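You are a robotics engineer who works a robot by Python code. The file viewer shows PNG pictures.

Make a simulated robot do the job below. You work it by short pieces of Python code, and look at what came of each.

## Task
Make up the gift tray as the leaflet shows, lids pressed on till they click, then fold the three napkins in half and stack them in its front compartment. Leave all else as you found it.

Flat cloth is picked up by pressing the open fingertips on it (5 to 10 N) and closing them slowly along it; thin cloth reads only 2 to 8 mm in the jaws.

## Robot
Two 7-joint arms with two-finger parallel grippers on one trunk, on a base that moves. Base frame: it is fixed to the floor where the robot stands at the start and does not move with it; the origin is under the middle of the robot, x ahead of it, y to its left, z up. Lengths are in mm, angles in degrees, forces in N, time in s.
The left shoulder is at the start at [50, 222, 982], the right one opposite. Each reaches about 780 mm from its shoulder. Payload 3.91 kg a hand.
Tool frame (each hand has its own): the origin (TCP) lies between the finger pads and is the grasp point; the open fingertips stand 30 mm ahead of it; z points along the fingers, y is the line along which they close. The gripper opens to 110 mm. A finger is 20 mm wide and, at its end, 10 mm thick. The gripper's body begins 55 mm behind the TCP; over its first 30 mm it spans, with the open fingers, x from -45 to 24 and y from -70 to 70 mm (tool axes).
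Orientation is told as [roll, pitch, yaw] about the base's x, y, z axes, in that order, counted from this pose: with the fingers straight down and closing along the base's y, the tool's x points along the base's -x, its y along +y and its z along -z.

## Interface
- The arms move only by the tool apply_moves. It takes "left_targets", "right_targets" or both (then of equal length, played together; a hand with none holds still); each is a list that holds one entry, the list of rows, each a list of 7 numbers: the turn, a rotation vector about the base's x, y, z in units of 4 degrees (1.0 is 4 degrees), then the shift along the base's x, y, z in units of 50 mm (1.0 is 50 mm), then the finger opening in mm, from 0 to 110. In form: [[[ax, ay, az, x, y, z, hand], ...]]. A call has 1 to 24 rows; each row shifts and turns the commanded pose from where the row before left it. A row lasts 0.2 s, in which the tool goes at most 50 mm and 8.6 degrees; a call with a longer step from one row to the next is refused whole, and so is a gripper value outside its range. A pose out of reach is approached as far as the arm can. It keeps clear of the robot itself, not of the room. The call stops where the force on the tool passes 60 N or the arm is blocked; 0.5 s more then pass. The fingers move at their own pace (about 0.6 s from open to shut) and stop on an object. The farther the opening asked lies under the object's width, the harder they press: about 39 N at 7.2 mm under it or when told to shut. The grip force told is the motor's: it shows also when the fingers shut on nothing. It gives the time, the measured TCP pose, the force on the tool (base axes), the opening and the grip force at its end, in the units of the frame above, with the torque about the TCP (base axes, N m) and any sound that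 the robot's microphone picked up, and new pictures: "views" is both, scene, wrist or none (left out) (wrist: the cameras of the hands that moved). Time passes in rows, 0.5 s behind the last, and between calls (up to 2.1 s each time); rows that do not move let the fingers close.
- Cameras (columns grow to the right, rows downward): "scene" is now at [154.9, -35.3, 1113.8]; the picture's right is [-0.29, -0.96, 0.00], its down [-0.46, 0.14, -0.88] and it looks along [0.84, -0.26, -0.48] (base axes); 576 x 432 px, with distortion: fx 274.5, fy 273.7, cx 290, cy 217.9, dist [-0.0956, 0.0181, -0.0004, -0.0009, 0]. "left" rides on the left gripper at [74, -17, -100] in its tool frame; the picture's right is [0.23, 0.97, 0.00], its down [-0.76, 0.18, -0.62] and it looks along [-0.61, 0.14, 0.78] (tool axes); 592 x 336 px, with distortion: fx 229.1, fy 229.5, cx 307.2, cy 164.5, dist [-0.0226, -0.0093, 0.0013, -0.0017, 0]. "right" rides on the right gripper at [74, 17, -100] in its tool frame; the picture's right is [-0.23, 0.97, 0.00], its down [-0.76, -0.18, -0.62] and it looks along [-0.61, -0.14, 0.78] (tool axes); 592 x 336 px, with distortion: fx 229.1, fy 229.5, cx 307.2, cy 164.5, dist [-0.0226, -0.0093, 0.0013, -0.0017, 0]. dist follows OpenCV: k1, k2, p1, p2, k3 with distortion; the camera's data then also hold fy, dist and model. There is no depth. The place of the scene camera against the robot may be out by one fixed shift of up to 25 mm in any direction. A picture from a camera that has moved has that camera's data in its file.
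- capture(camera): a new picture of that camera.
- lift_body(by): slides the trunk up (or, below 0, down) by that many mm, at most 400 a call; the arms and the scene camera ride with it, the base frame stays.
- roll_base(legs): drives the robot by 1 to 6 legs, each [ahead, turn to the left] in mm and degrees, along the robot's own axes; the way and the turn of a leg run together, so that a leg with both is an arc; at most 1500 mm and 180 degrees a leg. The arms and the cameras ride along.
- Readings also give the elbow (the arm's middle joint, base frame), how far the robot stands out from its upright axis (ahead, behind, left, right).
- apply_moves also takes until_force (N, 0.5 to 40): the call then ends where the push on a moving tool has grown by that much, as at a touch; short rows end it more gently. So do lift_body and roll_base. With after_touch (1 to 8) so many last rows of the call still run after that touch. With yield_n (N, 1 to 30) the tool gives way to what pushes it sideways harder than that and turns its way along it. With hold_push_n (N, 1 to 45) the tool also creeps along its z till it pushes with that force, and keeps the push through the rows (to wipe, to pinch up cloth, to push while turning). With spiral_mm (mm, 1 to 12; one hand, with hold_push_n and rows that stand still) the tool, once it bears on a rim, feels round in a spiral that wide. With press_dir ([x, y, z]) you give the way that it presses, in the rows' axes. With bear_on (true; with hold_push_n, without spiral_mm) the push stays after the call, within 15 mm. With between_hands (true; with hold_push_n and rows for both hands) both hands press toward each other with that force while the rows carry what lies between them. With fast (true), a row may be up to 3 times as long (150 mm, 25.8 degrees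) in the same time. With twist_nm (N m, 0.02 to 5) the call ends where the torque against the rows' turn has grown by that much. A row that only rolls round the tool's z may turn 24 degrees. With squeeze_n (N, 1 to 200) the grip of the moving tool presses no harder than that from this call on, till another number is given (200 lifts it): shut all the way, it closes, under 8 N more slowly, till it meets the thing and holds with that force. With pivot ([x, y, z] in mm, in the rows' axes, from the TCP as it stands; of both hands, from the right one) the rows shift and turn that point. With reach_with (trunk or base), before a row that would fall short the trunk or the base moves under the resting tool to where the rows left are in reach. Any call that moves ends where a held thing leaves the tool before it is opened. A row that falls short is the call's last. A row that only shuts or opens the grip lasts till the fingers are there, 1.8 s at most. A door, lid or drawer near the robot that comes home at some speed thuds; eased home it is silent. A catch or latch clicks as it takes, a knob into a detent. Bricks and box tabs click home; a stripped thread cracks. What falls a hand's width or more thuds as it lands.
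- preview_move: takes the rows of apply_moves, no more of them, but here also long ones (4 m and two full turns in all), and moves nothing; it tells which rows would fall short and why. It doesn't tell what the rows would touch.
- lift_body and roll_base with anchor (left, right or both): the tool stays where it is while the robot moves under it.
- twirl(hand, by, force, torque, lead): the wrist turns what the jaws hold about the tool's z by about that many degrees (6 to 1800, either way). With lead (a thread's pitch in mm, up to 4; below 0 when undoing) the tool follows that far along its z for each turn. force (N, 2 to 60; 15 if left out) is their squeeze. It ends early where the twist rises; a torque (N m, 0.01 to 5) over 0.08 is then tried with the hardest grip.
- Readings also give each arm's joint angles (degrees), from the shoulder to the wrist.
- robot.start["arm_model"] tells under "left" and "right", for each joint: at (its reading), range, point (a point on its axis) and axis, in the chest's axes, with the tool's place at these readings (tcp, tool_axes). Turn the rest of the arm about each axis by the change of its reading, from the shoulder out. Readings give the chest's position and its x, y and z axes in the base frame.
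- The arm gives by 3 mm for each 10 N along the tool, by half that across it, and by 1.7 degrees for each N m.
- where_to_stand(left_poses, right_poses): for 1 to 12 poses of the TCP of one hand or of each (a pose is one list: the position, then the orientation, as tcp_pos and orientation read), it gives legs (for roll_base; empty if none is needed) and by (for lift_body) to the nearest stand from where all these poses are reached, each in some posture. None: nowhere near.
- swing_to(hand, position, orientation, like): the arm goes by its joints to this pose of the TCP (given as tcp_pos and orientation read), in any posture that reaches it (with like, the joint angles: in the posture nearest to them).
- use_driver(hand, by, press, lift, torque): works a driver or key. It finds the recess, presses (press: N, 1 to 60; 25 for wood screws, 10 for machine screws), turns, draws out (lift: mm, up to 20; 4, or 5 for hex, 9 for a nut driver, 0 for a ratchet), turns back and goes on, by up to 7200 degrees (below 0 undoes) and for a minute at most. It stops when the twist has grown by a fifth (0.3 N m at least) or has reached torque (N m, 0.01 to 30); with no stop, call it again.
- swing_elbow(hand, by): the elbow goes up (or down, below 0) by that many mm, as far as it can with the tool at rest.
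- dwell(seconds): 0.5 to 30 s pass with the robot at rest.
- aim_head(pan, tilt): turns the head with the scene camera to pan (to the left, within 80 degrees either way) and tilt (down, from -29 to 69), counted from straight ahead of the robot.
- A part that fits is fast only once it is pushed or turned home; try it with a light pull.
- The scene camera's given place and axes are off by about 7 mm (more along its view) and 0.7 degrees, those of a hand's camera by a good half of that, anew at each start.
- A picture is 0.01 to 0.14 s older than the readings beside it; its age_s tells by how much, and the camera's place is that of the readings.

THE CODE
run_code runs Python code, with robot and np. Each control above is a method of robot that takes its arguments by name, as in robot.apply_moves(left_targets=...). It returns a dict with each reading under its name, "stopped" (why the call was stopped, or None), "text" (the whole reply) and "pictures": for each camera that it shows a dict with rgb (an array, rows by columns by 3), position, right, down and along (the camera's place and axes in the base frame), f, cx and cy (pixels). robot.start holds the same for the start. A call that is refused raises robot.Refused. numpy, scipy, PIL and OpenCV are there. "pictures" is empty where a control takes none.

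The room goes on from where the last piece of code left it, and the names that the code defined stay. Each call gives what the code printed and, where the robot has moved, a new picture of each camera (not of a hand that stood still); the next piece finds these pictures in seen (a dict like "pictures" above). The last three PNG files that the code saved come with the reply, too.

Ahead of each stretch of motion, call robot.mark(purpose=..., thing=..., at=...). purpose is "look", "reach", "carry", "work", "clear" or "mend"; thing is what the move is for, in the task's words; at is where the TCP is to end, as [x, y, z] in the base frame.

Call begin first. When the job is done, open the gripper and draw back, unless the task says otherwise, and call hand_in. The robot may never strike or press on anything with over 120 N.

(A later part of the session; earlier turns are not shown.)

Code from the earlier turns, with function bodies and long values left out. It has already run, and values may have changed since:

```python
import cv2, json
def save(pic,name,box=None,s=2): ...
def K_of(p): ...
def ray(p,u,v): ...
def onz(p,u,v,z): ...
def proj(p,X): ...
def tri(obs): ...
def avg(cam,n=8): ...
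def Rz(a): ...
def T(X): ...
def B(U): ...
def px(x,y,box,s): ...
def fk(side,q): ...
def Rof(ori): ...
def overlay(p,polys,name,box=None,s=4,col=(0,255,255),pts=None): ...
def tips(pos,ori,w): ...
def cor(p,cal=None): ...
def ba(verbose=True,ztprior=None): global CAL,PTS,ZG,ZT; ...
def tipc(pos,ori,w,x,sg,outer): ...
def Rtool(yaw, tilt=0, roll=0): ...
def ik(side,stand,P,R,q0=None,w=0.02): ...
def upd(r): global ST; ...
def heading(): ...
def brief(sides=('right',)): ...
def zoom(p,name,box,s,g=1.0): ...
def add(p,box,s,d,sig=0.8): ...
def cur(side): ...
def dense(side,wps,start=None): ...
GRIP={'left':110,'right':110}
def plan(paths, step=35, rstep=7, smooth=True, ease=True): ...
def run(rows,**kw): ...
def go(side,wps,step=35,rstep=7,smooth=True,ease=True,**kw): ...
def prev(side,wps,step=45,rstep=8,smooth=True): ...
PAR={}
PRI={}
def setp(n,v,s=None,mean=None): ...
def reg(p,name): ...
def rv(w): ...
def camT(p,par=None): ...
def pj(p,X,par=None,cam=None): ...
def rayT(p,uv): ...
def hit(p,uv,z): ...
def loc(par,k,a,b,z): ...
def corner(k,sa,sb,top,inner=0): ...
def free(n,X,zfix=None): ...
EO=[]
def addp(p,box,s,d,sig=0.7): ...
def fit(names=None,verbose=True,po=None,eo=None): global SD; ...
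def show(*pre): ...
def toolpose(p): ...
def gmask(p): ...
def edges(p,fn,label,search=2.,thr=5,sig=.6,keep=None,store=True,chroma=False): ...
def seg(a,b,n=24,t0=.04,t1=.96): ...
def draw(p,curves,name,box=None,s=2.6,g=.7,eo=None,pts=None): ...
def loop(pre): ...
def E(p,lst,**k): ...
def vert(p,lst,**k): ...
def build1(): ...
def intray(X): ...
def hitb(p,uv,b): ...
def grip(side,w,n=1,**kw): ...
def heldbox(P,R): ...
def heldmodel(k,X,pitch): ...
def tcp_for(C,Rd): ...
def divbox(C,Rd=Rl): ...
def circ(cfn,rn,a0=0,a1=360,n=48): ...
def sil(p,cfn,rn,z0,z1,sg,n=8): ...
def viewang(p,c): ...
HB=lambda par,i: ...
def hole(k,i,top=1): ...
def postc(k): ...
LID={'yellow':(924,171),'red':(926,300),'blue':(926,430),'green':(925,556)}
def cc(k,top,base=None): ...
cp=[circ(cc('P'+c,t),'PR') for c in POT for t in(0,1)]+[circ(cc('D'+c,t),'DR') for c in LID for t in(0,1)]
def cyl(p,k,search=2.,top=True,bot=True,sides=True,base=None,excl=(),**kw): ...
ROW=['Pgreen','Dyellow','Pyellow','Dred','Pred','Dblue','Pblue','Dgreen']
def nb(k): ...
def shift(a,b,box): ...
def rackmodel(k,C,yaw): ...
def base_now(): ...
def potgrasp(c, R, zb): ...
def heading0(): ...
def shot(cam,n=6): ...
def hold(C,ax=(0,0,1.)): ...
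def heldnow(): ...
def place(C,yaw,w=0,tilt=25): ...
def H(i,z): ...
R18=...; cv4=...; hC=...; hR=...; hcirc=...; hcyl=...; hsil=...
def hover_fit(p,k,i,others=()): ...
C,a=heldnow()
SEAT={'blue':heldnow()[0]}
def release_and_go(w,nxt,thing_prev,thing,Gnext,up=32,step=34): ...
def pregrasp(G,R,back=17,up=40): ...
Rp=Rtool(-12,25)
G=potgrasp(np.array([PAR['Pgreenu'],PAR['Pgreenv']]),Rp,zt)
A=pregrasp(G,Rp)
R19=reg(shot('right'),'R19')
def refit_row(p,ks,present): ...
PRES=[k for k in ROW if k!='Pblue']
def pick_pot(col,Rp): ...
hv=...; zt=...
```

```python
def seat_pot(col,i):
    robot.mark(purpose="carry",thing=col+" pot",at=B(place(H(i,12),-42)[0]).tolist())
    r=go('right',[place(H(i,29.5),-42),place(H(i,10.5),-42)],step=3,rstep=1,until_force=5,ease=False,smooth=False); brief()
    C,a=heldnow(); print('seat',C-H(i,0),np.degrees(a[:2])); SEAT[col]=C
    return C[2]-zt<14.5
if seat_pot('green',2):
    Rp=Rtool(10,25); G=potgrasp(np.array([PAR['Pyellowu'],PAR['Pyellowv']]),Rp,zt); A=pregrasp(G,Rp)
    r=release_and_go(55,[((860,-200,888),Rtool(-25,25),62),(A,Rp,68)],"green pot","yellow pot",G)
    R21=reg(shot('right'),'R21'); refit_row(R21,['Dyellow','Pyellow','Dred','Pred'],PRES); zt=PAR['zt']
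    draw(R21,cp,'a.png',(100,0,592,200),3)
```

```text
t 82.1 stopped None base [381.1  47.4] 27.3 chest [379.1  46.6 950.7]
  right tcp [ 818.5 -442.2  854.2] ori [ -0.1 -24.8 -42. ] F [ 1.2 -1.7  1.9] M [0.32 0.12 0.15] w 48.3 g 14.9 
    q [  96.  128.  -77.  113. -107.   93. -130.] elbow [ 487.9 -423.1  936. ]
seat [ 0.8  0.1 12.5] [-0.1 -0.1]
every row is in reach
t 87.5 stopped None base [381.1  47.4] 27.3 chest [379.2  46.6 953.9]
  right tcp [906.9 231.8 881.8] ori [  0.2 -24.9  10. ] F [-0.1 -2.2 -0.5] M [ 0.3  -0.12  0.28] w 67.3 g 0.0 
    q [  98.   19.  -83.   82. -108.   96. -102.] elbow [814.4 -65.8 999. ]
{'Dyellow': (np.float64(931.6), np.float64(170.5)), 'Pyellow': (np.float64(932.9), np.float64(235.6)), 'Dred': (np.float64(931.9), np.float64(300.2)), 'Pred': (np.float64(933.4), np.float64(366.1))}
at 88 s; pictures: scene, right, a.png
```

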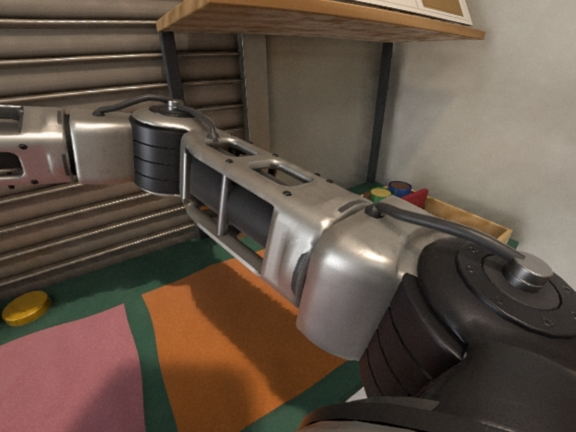

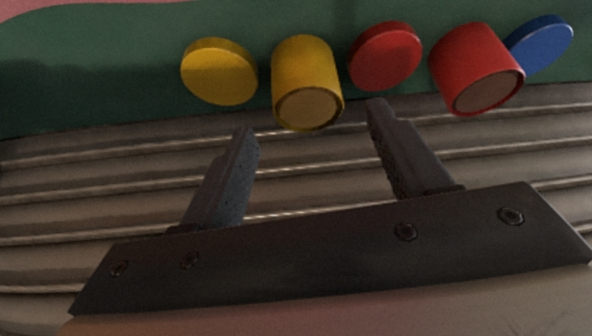

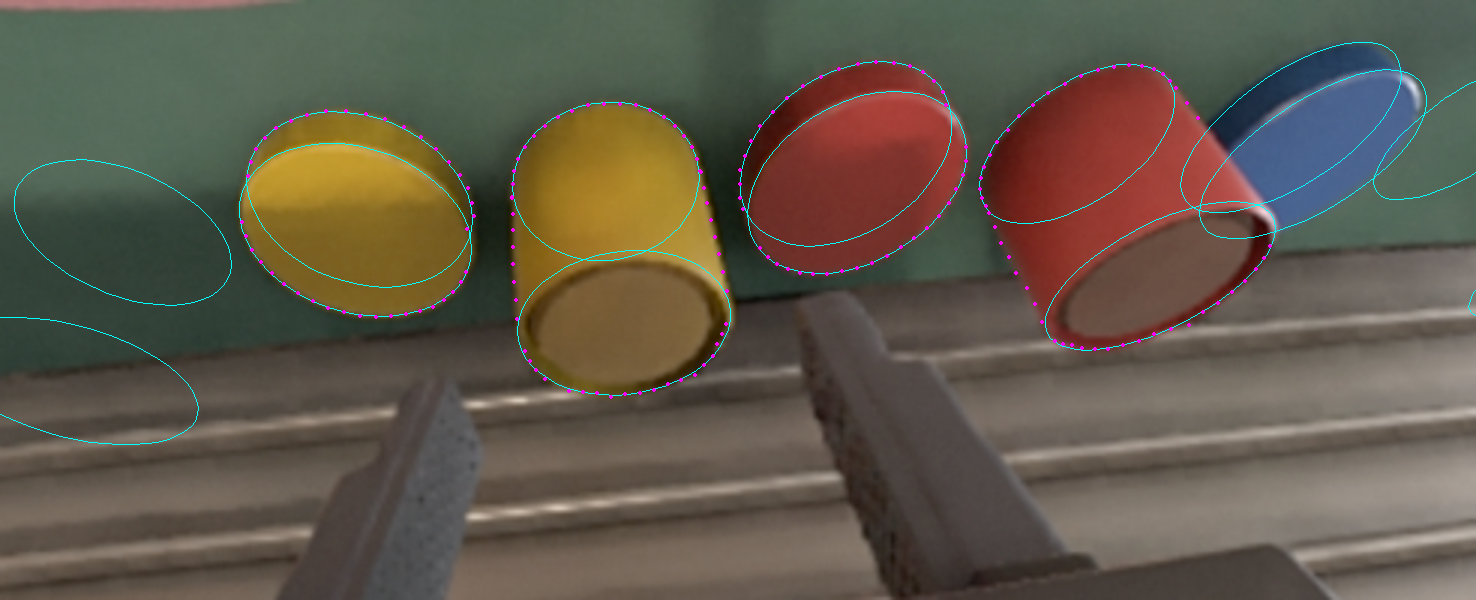

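```python
if pick_pot('yellow',Rp):
    robot.mark(purpose="carry",thing="yellow pot",at=B(place(H(1,12),-42)[0]).tolist())
    wp=[place([928,233,zt+24],10),place([905,170,zt+50],4),place([880,-200,zt+54],-30),place(H(1,52)+[10,22,0],-42),place(H(1,33),-42)]
    t=prev('right',wp)['text']; print(t)
    if t=='every row is in reach':
        r=go('right',wp,step=30); brief()
        R22=reg(shot('right'),'R22'); hover_fit(R22,'Ph22',1,(0,)); zt=PAR['zt']
        draw(R22,[hcirc('Ph22',0),hcirc('Ph22',1)]+hv,'a.png',(180,0,460,190),5)
```

```text
t 90.1 stopped None base [381.1  47.4] 27.3 chest [379.2  46.6 953.9]
  right tcp [923.7 233.2 842.3] ori [ -0.2 -25.3  10.2] F [ 0.7  1.  -0.4] M [-0.07  0.08  0.09] w 48.6 g 14.5 
    q [  95.   19.  -86.   80. -111.   91. -103.] elbow [816.6 -66.2 980. ]
  >> left_mean force: [0.5, -0.24, 0.02]
  >> right_mean force: [0.52, 0.27, 0.57]
lateral 0.92
every row is in reach
t 95.2 stopped None base [381.1  47.4] 27.3 chest [379.3  46.6 954.3]
  right tcp [ 818.3 -355.7  874.2] ori [ -0.3 -25.  -42. ] F [ 1.4 -1.2 -0.7] M [0.28 0.21 0.16] w 48.3 g 14.6 
    q [  89.  124.  -69.  125. -102.   98. -112.] elbow [ 511.9 -426.1  964. ]
moved by fit [0.1 0.2 0.5] tilt 0.27276243290914093 0.01885762037276753 off hole [-0.1  0.9 32.3]
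at 95 s; pictures: scene, right, a.png
```

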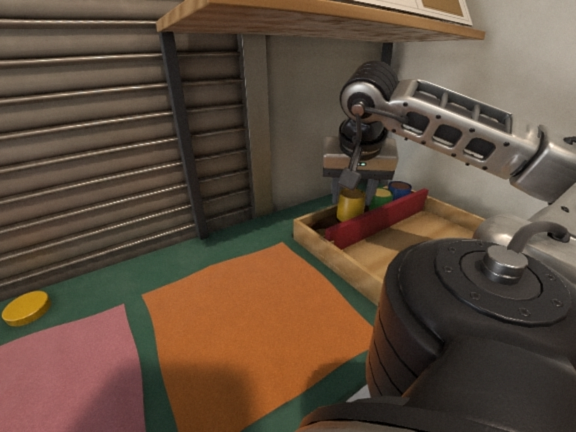

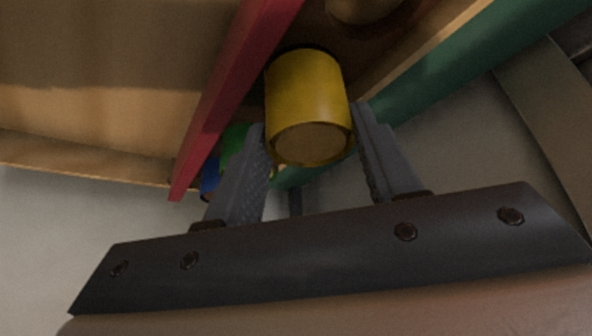

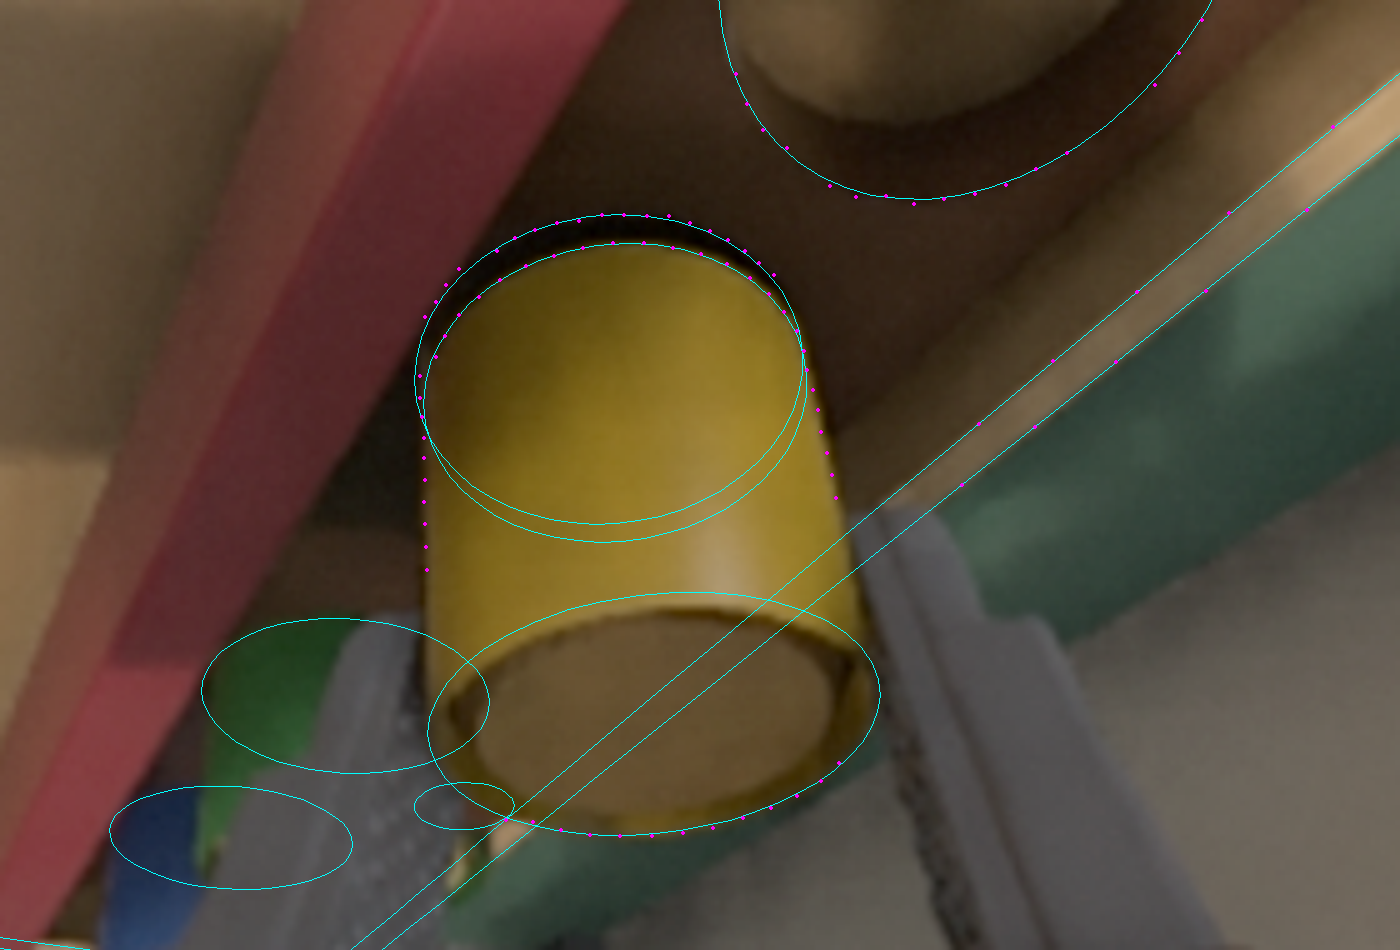

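```python
if seat_pot('yellow',1):
    Rp=Rtool(33,25); G=potgrasp(np.array([PAR['Predu'],PAR['Predv']]),Rp,zt); A=pregrasp(G,Rp)
    r=release_and_go(55,[((865,-100,888),Rtool(-15,25),62),(A,Rp,68)],"yellow pot","red pot",G)
    if r is not None:
        R23=reg(shot('right'),'R23'); refit_row(R23,['Dred','Pred','Dblue','Dgreen'],PRES); zt=PAR['zt']
        draw(R23,cp,'a.png',(100,0,592,200),3)
```

```text
t 97.0 stopped None base [381.1  47.4] 27.3 chest [379.1  46.6 954.3]
  right tcp [ 818.7 -356.8  854.2] ori [ -0.2 -25.1 -42.1] F [ 1.3 -0.8  2.3] M [0.15 0.16 0.27] w 48.3 g 14.2 
    q [  88.  125.  -73.  126. -104.   93. -111.] elbow [ 505.2 -425.   965. ]
seat [ 0.5 -0.2 12.6] [0.1 0. ]
every row is in reach
t 102.6 stopped None base [381.1  47.3] 27.3 chest [379.2  46.6 954.5]
  right tcp [910.5 352.1 882.3] ori [ -0.2 -25.1  33.3] F [-0.8 -1.3  0.4] M [ 0.15 -0.06  0.09] w 67.3 g 0.0 
    q [  98.   -2.  -81.   50. -108.   84. -134.] elbow [772.7  34.3 997. ]
{'Dred': (np.float64(932.0), np.float64(300.7)), 'Pred': (np.float64(933.3), np.float64(366.3)), 'Dblue': (np.float64(932.1), np.float64(431.3)), 'Dgreen': (np.float64(931.4), np.float64(560.1))}
at 103 s; pictures: scene, right, a.png
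```

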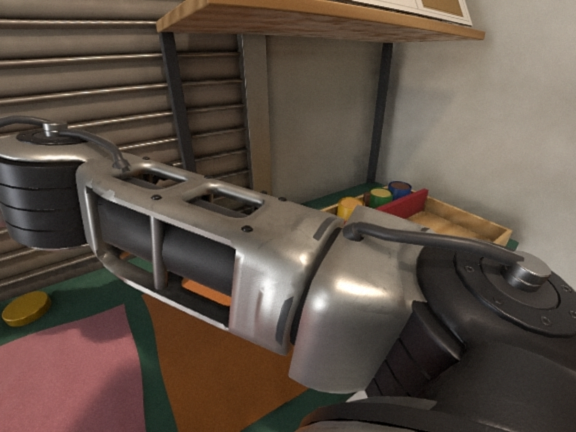

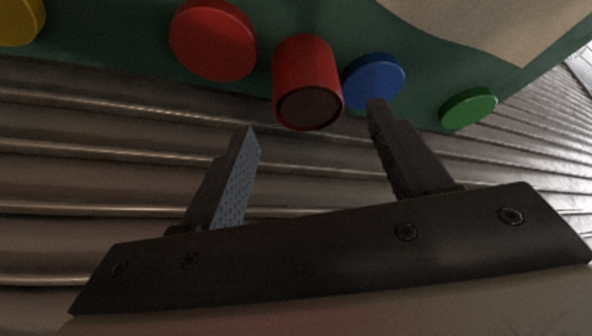

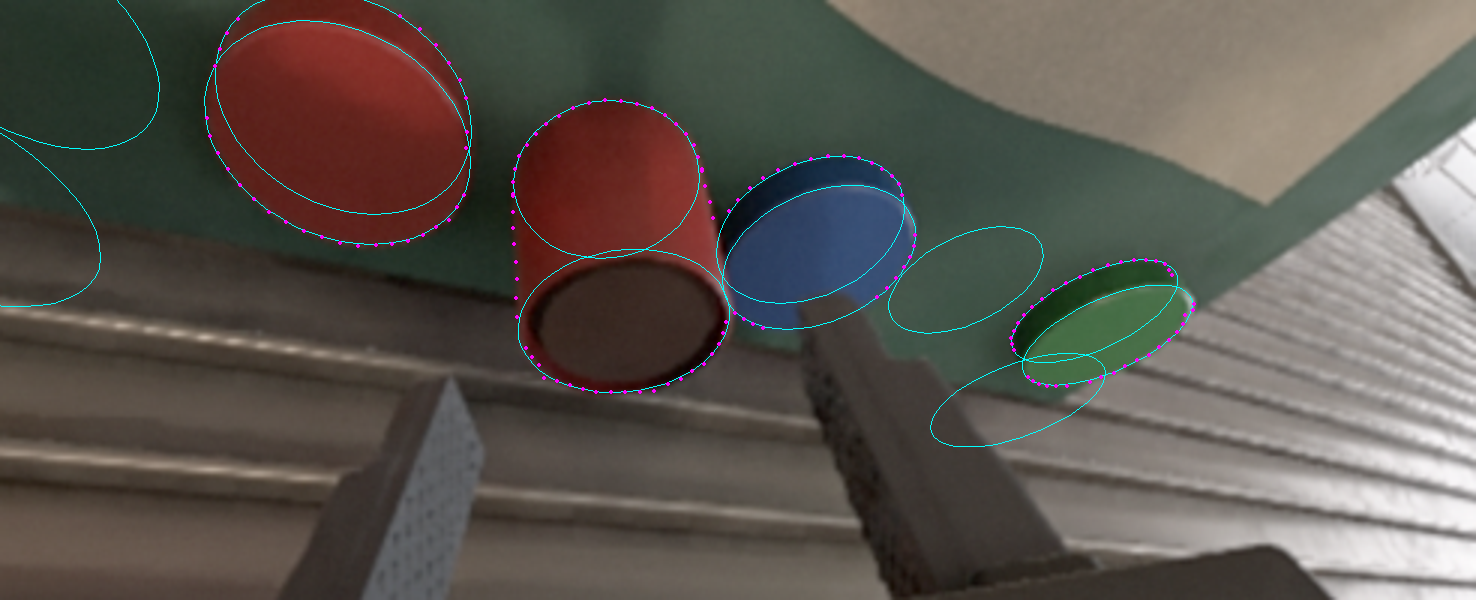

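```python
if pick_pot('red',Rp):
    robot.mark(purpose="carry",thing="red pot",at=B(place(H(0,12),-42)[0]).tolist())
    wp=[place([928,361,zt+24],33),place([900,290,zt+48],25),place([875,-130,zt+54],-25),place(H(0,53)+[8,20,0],-42),place(H(0,33),-42)]
    t=prev('right',wp)['text']; print(t)
    if t=='every row is in reach':
        r=go('right',wp,step=30); brief()
        R24=reg(shot('right'),'R24'); hover_fit(R24,'Ph24',0,()); zt=PAR['zt']
        draw(R24,[hcirc('Ph24',0),hcirc('Ph24',1)]+hv,'a.png',(180,0,460,190),5)
```

```text
t 105.3 stopped None base [381.1  47.4] 27.3 chest [379.2  46.6 954.5]
  right tcp [926.2 360.4 840.9] ori [  0.3 -24.9  33.1] F [-0.6 -0.7  1.9] M [-0.01  0.12  0.13] w 48.3 g 14.8 
    q [  94.   -4.  -83.   44. -109.   79. -137.] elbow [768.5  44.6 977. ]
  >> left_mean force: [0.08, -0.26, 1.1]
  >> right_mean force: [-0.71, -0.65, 1.75]
lateral 0.73
every row is in reach
t 111.2 stopped None base [381.1  47.4] 27.3 chest [379.3  46.6 957.1]
  right tcp [ 818.1 -292.5  874.1] ori [  0.2 -24.9 -42.3] F [ 1.  -0.7 -0.5] M [0.2  0.16 0.12] w 48.3 g 14.0 
    q [  92.  115.  -70.  132. -101.  104.  -98.] elbow [ 555.5 -425.   959. ]
moved by fit [-0.1  0.1  0.5] tilt 0.1591223276685639 -0.03675680427492252 off hole [-0.1  0.5 33.7]
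at 111 s; pictures: scene, right, a.png
```

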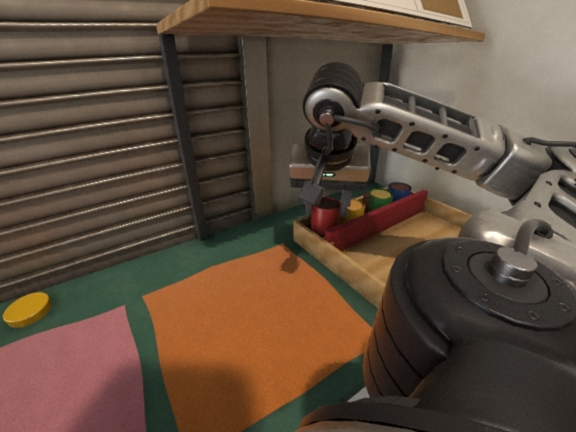

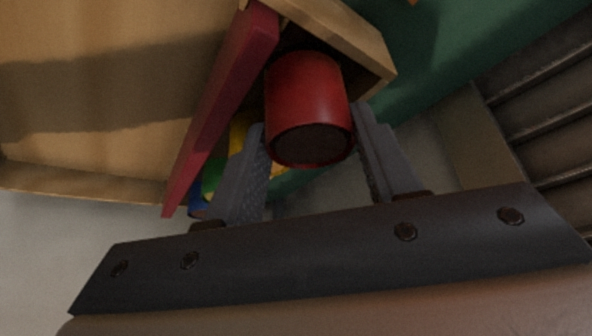

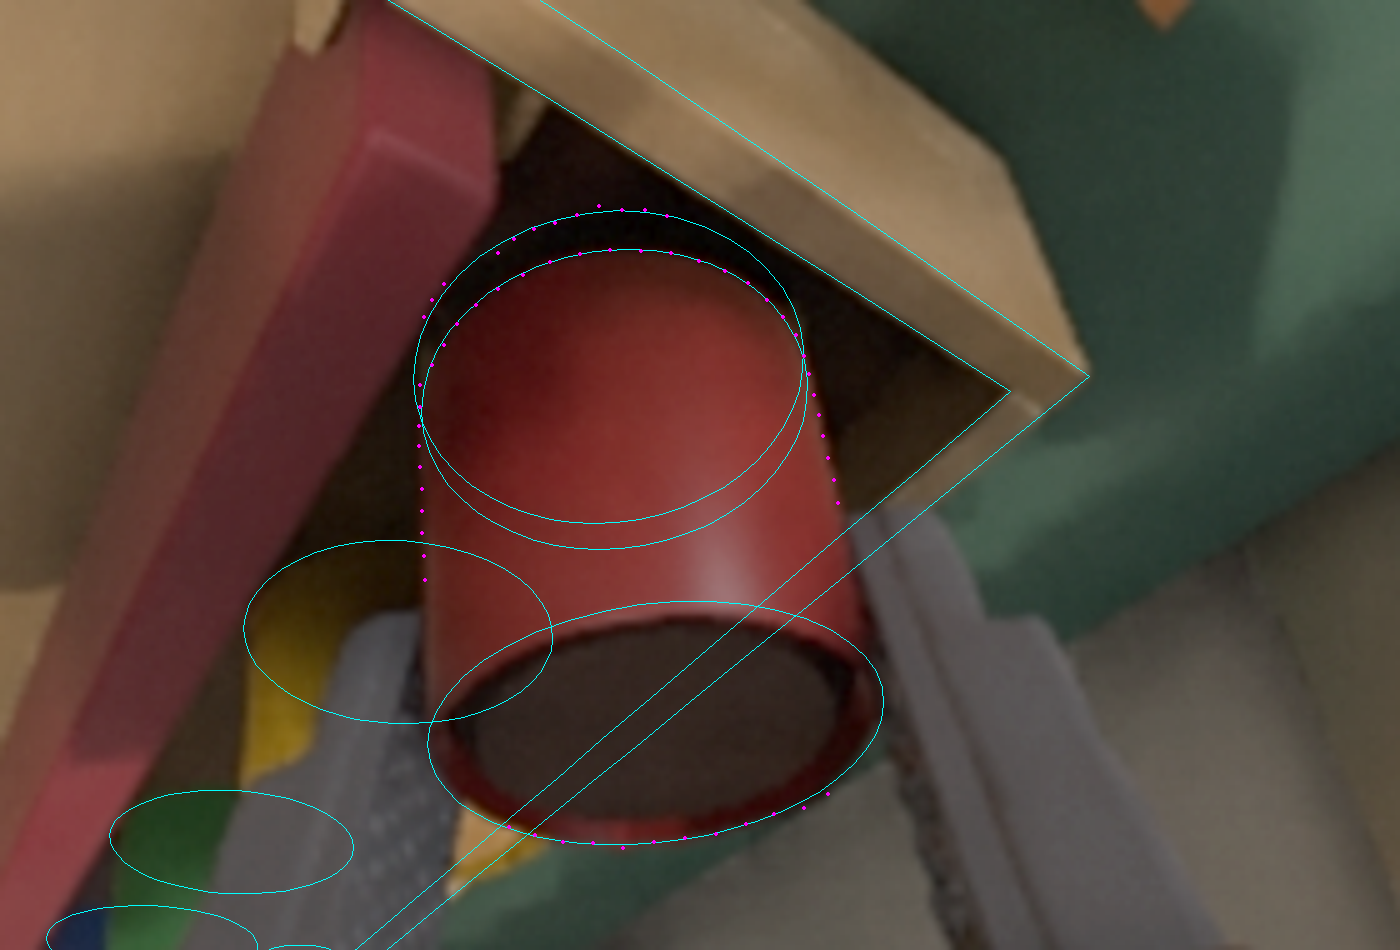

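```python
show('PR PH DR DH zt')
TL=18
def lidgrasp(c,R,zb):
    z=R[:,2]; hdir=np.r_[z[:2]/np.linalg.norm(z[:2]),0]
    return np.r_[c[:2],zb+4.4]+hdir*1.3-30*z
if seat_pot('red',0):
    Rp=Rtool(-5,TL); G=lidgrasp(np.array([PAR['Dyellowu'],PAR['Dyellowv']]),Rp,zt); A=pregrasp(G,Rp,12,36)
    r=release_and_go(55,[((865,-90,880),Rtool(-24,21),66),(A,Rp,74)],"red pot","yellow lid",G)
    if r is not None:
        R25=reg(shot('right'),'R25'); refit_row(R25,['Dyellow','Dred'],PRES); zt=PAR['zt']; show('DR DH zt')
        cl=[circ(cc('D'+c,t),'DR') for c in LID for t in(0,1)]
        draw(R25,cl,'a.png',(200,0,500,180),5); S25=reg(shot('scene'),'S25')
```

```text
zt=778.17(0.29)  PR=25.11(0.04)  PH=49.44(0.13)  DR=28.28(0.11)  DH=11.41(0.26)
t 113.3 stopped None base [381.1  47.3] 27.3 chest [379.2  46.6 954.8]
  right tcp [ 817.8 -293.2  852.7] ori [  0.2 -25.2 -41.9] F [ 1.5 -2.1  3.3] M [0.3  0.16 0.24] w 48.3 g 14.6 
    q [  86.  118.  -70.  134. -103.   97.  -97.] elbow [ 542.9 -424.8  971. ]
seat [-0.1 -0.3 12.6] [-0.1  0.2]
every row is in reach
t 117.6 stopped None base [381.1  47.4] 27.3 chest [379.2  46.6 954. ]
  right tcp [912.3 172.  847.7] ori [ -0.1 -17.9  -5.2] F [ 0.9 -2.1 -1. ] M [0.4  0.03 0.2 ] w 74.5 g 0.1 
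    q [  96.   27.  -85.   86. -103.   98.  -90.] elbow [ 821.8 -106.4  987. ]
{'Dyellow': (np.float64(931.8), np.float64(170.8)), 'Dred': (np.float64(932.1), np.float64(300.7))}
zt=778.16(0.29)  DR=28.32(0.10)  DH=11.41(0.23)
at 118 s; pictures: scene, right, a.png
```

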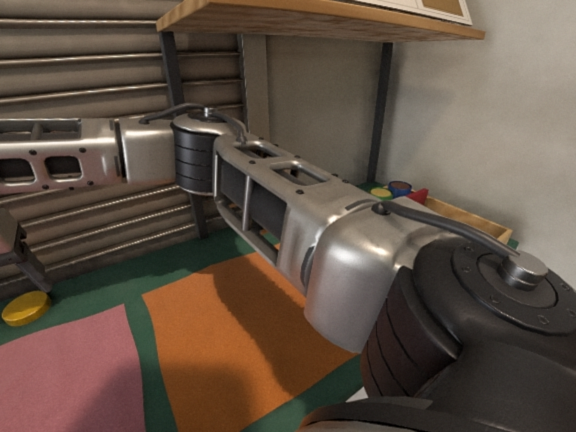

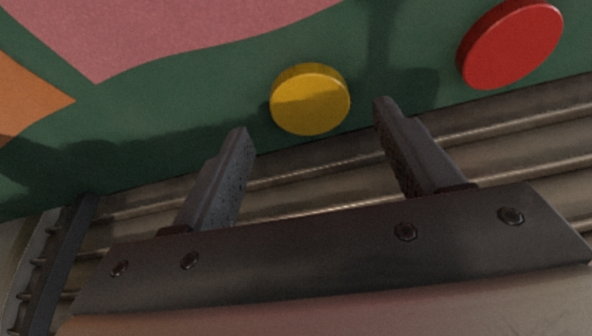

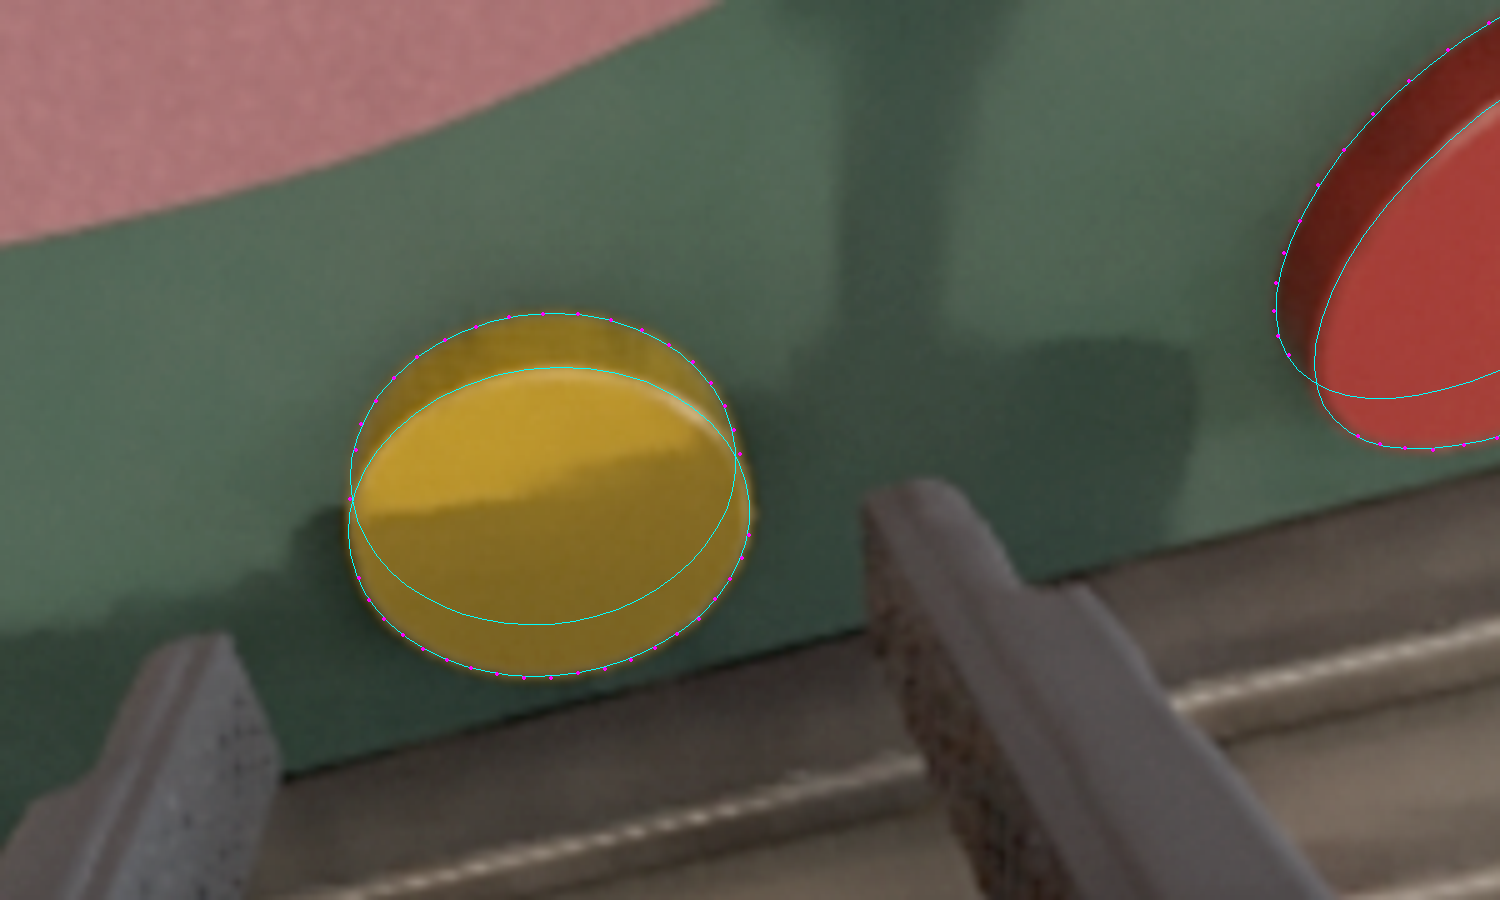

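```python
def pick_lid(col,Rp,sq=30):
    k='D'+col; c=np.array([PAR[k+'u'],PAR[k+'v']]); G=lidgrasp(c,Rp,zt)
    robot.mark(purpose="reach",thing=col+" lid",at=B(G).tolist())
    r=go('right',[(pregrasp(G,Rp,2,16),Rp,72),(G,Rp,70)],step=6,until_force=6,ease=False); 
    if r['stopped']: brief(); return False
    r=grip('right',0,squeeze_n=sq); brief()
    P,R=cur('right'); C=np.r_[c,zt]; off=(C-P)@R[:,1]; print('lateral',round(off,2),'tip low',round((P+30*R[:,2]+10*R[:,0])[2]-zt,2)); hold(C-R[:,1]*(off-.7)*.7); PRES.remove(k)
    return 52<ST['right_width']<59
ok=pick_lid('yellow',Rp)
R26=reg(shot('right'),'R26'); draw(R26,cl,'a.png',(200,40,420,200),6)
```

```text
t 120.5 stopped None base [381.1  47.4] 27.3 chest [379.1  46.5 954. ]
  right tcp [922.9 171.1 811.9] ori [  0.1 -18.   -5.2] F [ 0.3 -1.3  3.4] M [0.09 0.16 0.13] w 55.8 g 27.3 
    q [  93.   27.  -87.   86. -106.   94.  -90.] elbow [ 822.4 -108.3  969. ]
  >> left_mean force: [1.53, 1.26, 0.61]
  >> right_mean force: [-0.74, -1.27, 2.94]
lateral 0.51 tip low 2.12
at 121 s; pictures: scene, right, a.png
```

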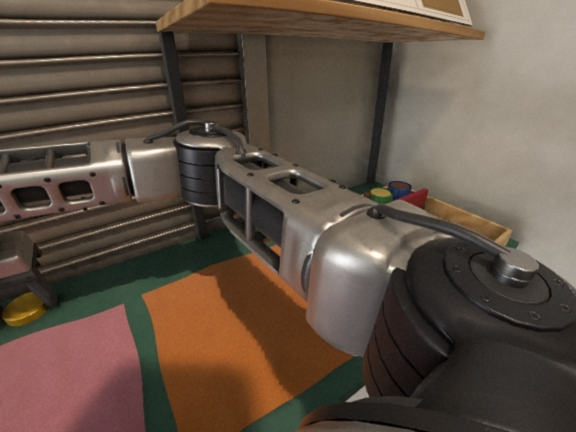

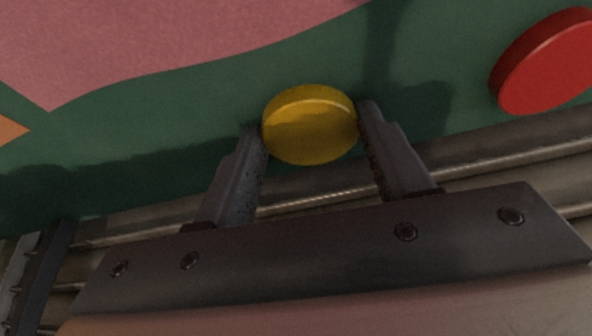

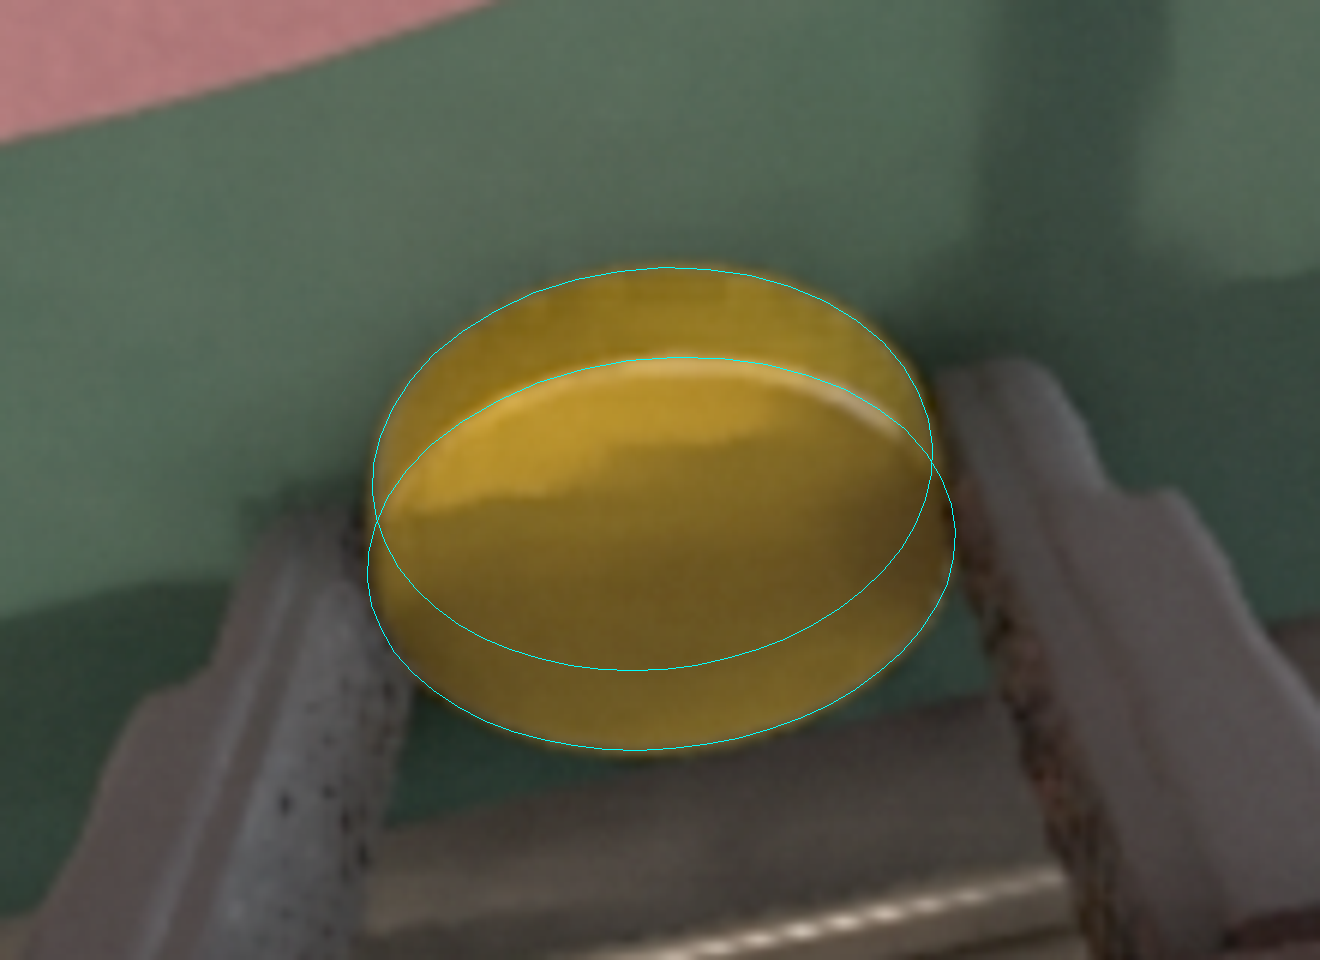

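```python
COL=['red','yellow','green','blue']
for i,c in enumerate(COL):
    s=(SEAT[c][:2]+H(i,0)[:2])/2; hcyl('Ps'+c,np.r_[s,zt+12.6],[0,0,1],sc=.6,sa=.05); PRI['Ps'+c+'z']=(zt+12.6,.4)
def PS(c,z): return np.array([PAR['Ps'+c+'u'],PAR['Ps'+c+'v'],zt+z])
def placeL(C,yaw,w=0): return place(C,yaw,w,TL)
def lid_fit(p,k,col):
    C,a=heldnow(); hcyl(k,C,a,sc=.7,sa=1.0); PRI[k+'z']=(C[2],.5); va=viewang(p,C); pk='Ps'+col
    n0=len(EO)
    for it in range(2):
        del EO[n0:]
        edges(p,hcirc(k,0,va-70,va+70,20),k+'bot',search=1.5,thr=1.5); edges(p,hcirc(k,1,va+115,va+245,16),k+'top',search=1.5,thr=1.5)
        hull=cv2.convexHull(pj(p,np.r_[hcirc(k,0)(PAR),hcirc(k,1)(PAR)]).astype(np.float32))
        keep=lambda x,y:cv2.pointPolygonTest(hull,(float(x),float(y)),True)<-2.5
        for sg in(1,-1): edges(p,hsil(p,pk,sg,.5,.95,10),pk+'sil',search=1.5,thr=1.5,keep=keep)
        E(p,'trayTop:BLBR trayIn:BLBR',search=1.5,thr=2,keep=lambda x,y:x>380)
        fit(verbose=False)
    Cn=hC(PAR,k); an=hR(PAR,k)[:,2]; print('moved by fit',np.round(Cn-C,2),'tilt',round(PAR[k+'a'],2),round(PAR[k+'b'],2),'off pot',np.round(Cn-PS(col,0),2))
    hold(Cn,an)
    draw(p,[hcirc(k,0),hcirc(k,1)]+[hcirc('Ps'+c,1) for c in COL]+[hsil(p,pk,s,.3,1) for s in(1,-1)]+hv[4:],'a.png',(180,0,460,200),5)
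if ok:
    robot.mark(purpose="carry",thing="yellow lid",at=B(placeL(PS('yellow',55),-43)[0]).tolist())
    wp=[placeL([928,166,zt+20],-5),placeL([905,80,zt+60],-11),placeL([870,-220,zt+73],-34),placeL(PS('yellow',73)+[8,14,0],-43),placeL(PS('yellow',68.5),-43)]
    t=prev('right',wp)['text']; print(t)
    if t=='every row is in reach':
        r=go('right',wp,step=30); brief()
        R27=reg(shot('right'),'R27'); S27=reg(shot('scene'),'S27'); lid_fit(R27,'Dh27','yellow'); zt=PAR['zt']
        draw(S27,[hcirc('Dh27',0),hcirc('Dh27',1)]+[hcirc('Ps'+c,1) for c in COL],'b.png',(295,165,425,250),10)
```

```text
every row is in reach
t 125.0 stopped None base [381.1  47.4] 27.3 chest [379.3  46.6 955.1]
  right tcp [ 819.2 -356.6  879.1] ori [  0.  -17.9 -43. ] F [ 0.8 -0.4 -0.9] M [0.21 0.11 0.13] w 55.8 g 27.1 
    q [  85.  122.  -66.  119.  -95.  100. -114.] elbow [ 522.3 -426.   975. ]
moved by fit [-0.1  0.1  0.1] tilt -0.15 0.0 off pot [ 0.4  0.3 67.2]
at 125 s; pictures: scene, right, a.png, b.png
```

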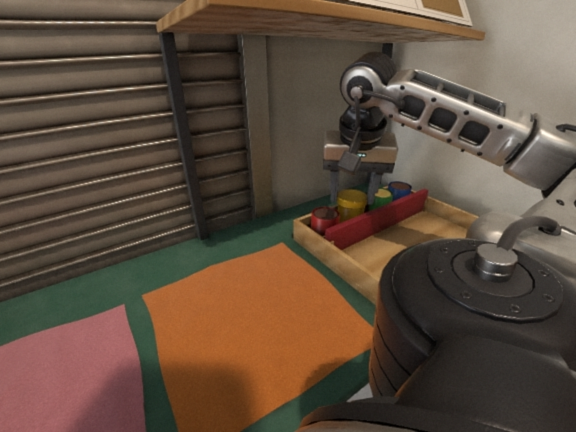

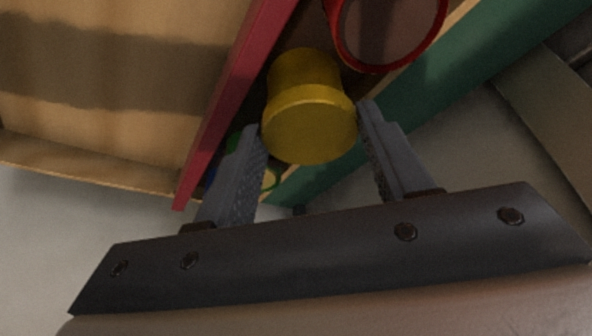

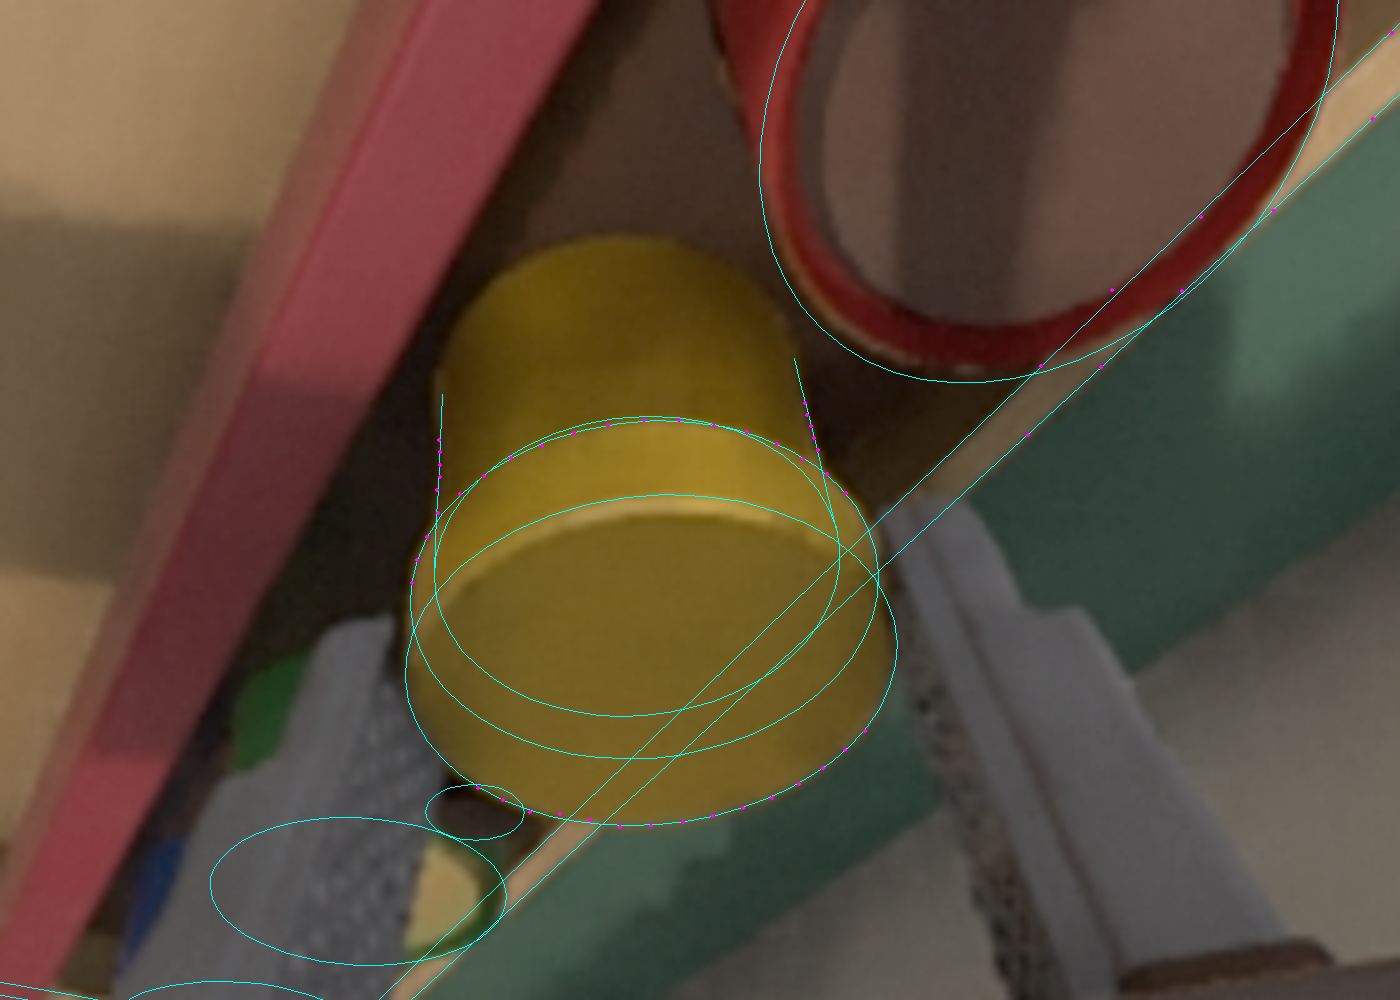

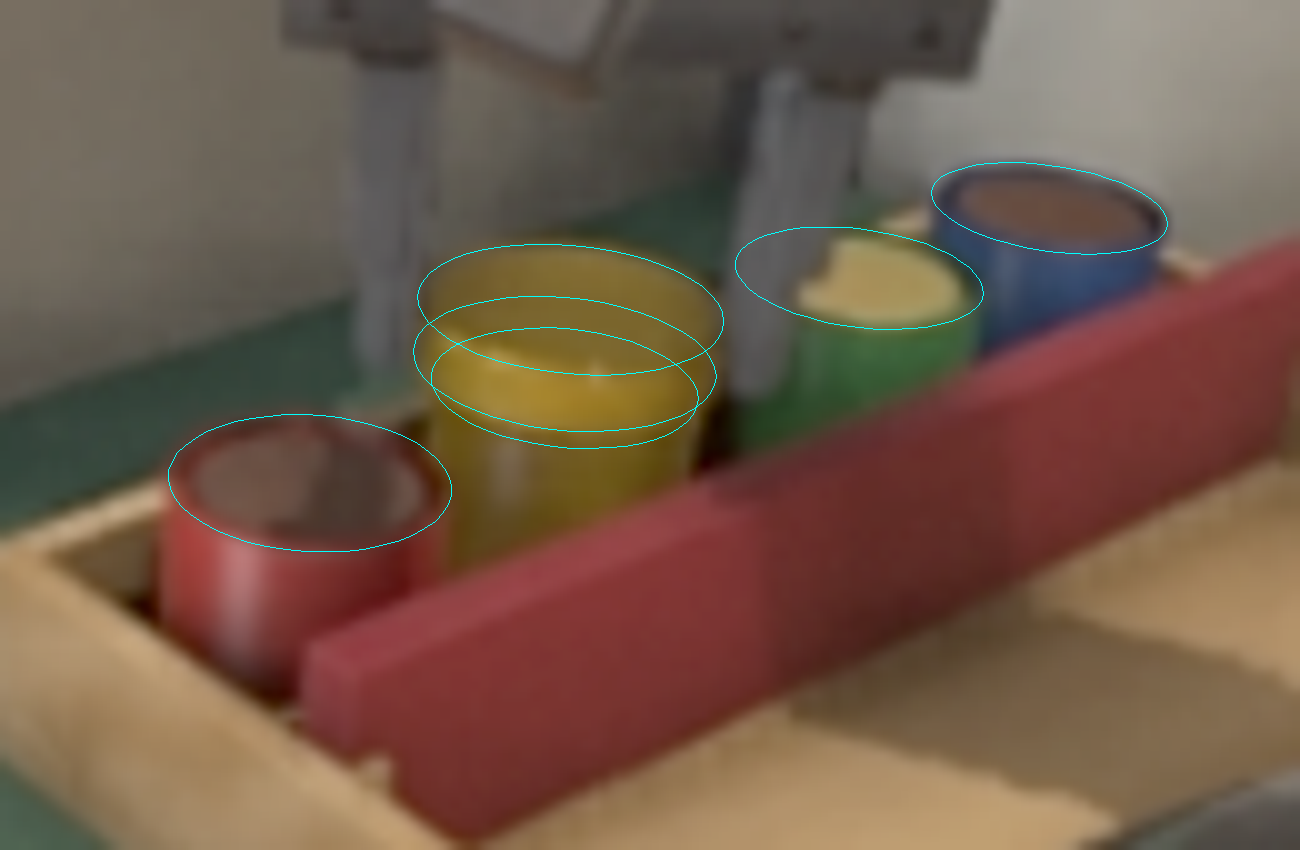

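```python
EO[:]=[e for e in EO if not(e[0] is R27 and e[-1].startswith('tray'))]
robot.mark(purpose="carry",thing="yellow lid",at=B(placeL(PS('yellow',55),-43)[0]).tolist())
r=go('right',[placeL(PS('yellow',64),-43),placeL(PS('yellow',50),-43)],step=2,rstep=1,until_force=6,ease=False,smooth=False); brief()
C,a=heldnow(); print(C-PS('yellow',0),np.degrees(a[:2])); print(r['text'][-420:])
```

```text
t 127.3 stopped stopped in row 9 (right hand): the force on the tool changed by as much as was asked; the commanded pose now lies on the row's line, as far along as the tool got base [381.1  47.4] 27.3 chest [379.2  46.6 955. ]
  right tcp [ 818.9 -356.7  867.8] ori [  0.  -17.9 -43. ] F [ 0.1 -1.3  0.5] M [0.27 0.   0.2 ] w 55.8 g 26.9 
    q [  85.  122.  -68.  120.  -95.   97. -113.] elbow [ 518.8 -424.9  976. ]
[ 0.2  0.2 56. ] [-0.2  0. ]
p): [-197.0, 285.0]
robot x, y, heading: [377.9, -68.1, 10.0]
stands out: [440.0, 290.0, 420.0, 590.0]
chest position: [375.9, -68.3, 955.0]
chest axes: [[0.9846, 0.1746, 0.0], [-0.1746, 0.9846, -0.0001], [-0.0001, 0.0001, 1.0]]
head pan, tilt: [-62.0, 30.0]
stopped in row 9 (right hand): the force on the tool changed by as much as was asked; the commanded pose now lies on the row's line, as far along as the tool got
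at 127 s; pictures: scene, right
```

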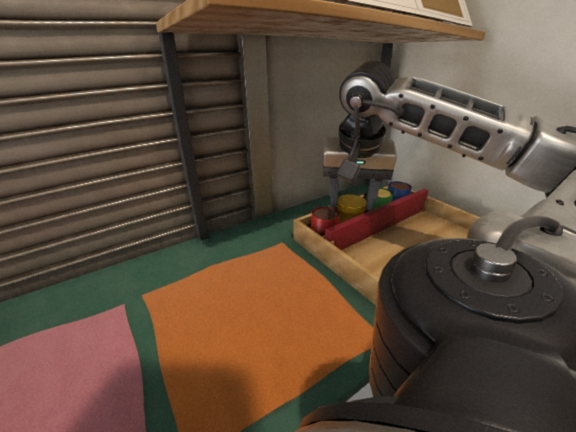

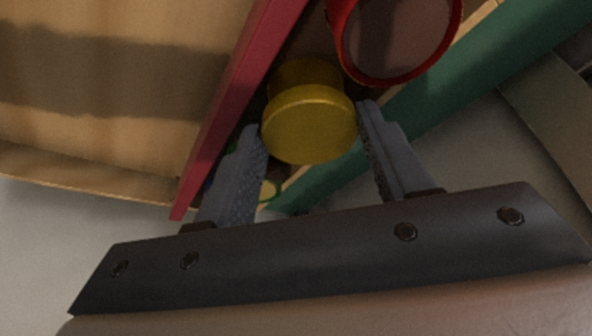

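```python
def press(d,F,step=1.5):
    P,R=cur('right'); z=R[:,2]; hd=np.r_[z[:2]/np.linalg.norm(z[:2]),0]
    dv=B(np.array([0,0,-1.])+0.1*hd)*step/50
    r=run({'right':[[0,0,0,*dv,GRIP['right']]]*int(round(d/step))},until_force=F); brief()
    print([l for l in r['text'].split('\n') if not l.startswith(('left_','right_','time','trunk','robot x','stands','chest','head'))])
    return r
robot.mark(purpose="work",thing="yellow lid",at=B(placeL(PS('yellow',52),-43)[0]).tolist())
r=press(13.5,32)
C,a=heldnow(); print(C-PS('yellow',0),np.degrees(a[:2]))
R28=reg(shot('right'),'R28'); hcyl('Dh28',C,a); draw(R28,[hcirc('Dh28',0),hcirc('Dh28',1)],'a.png',(220,30,420,200),6)
```

```text
t 129.6 stopped None base [381.1  47.4] 27.3 chest [378.5  47.2 955.1]
  right tcp [ 819.2 -356.7  860.7] ori [  0.3 -18.5 -43.2] F [ 1.  -0.8 15.2] M [0.23 0.09 0.18] w 55.8 g 25.8 
    q [  85.  123.  -70.  121.  -96.   95. -113.] elbow [ 515.7 -425.   976. ]
["right joints allow a turn about the tool's z of: [280.0, -60.0]"]
[ 0.8  0.1 49. ] [-0.8  0.2]
at 130 s; pictures: scene, right, a.png
```

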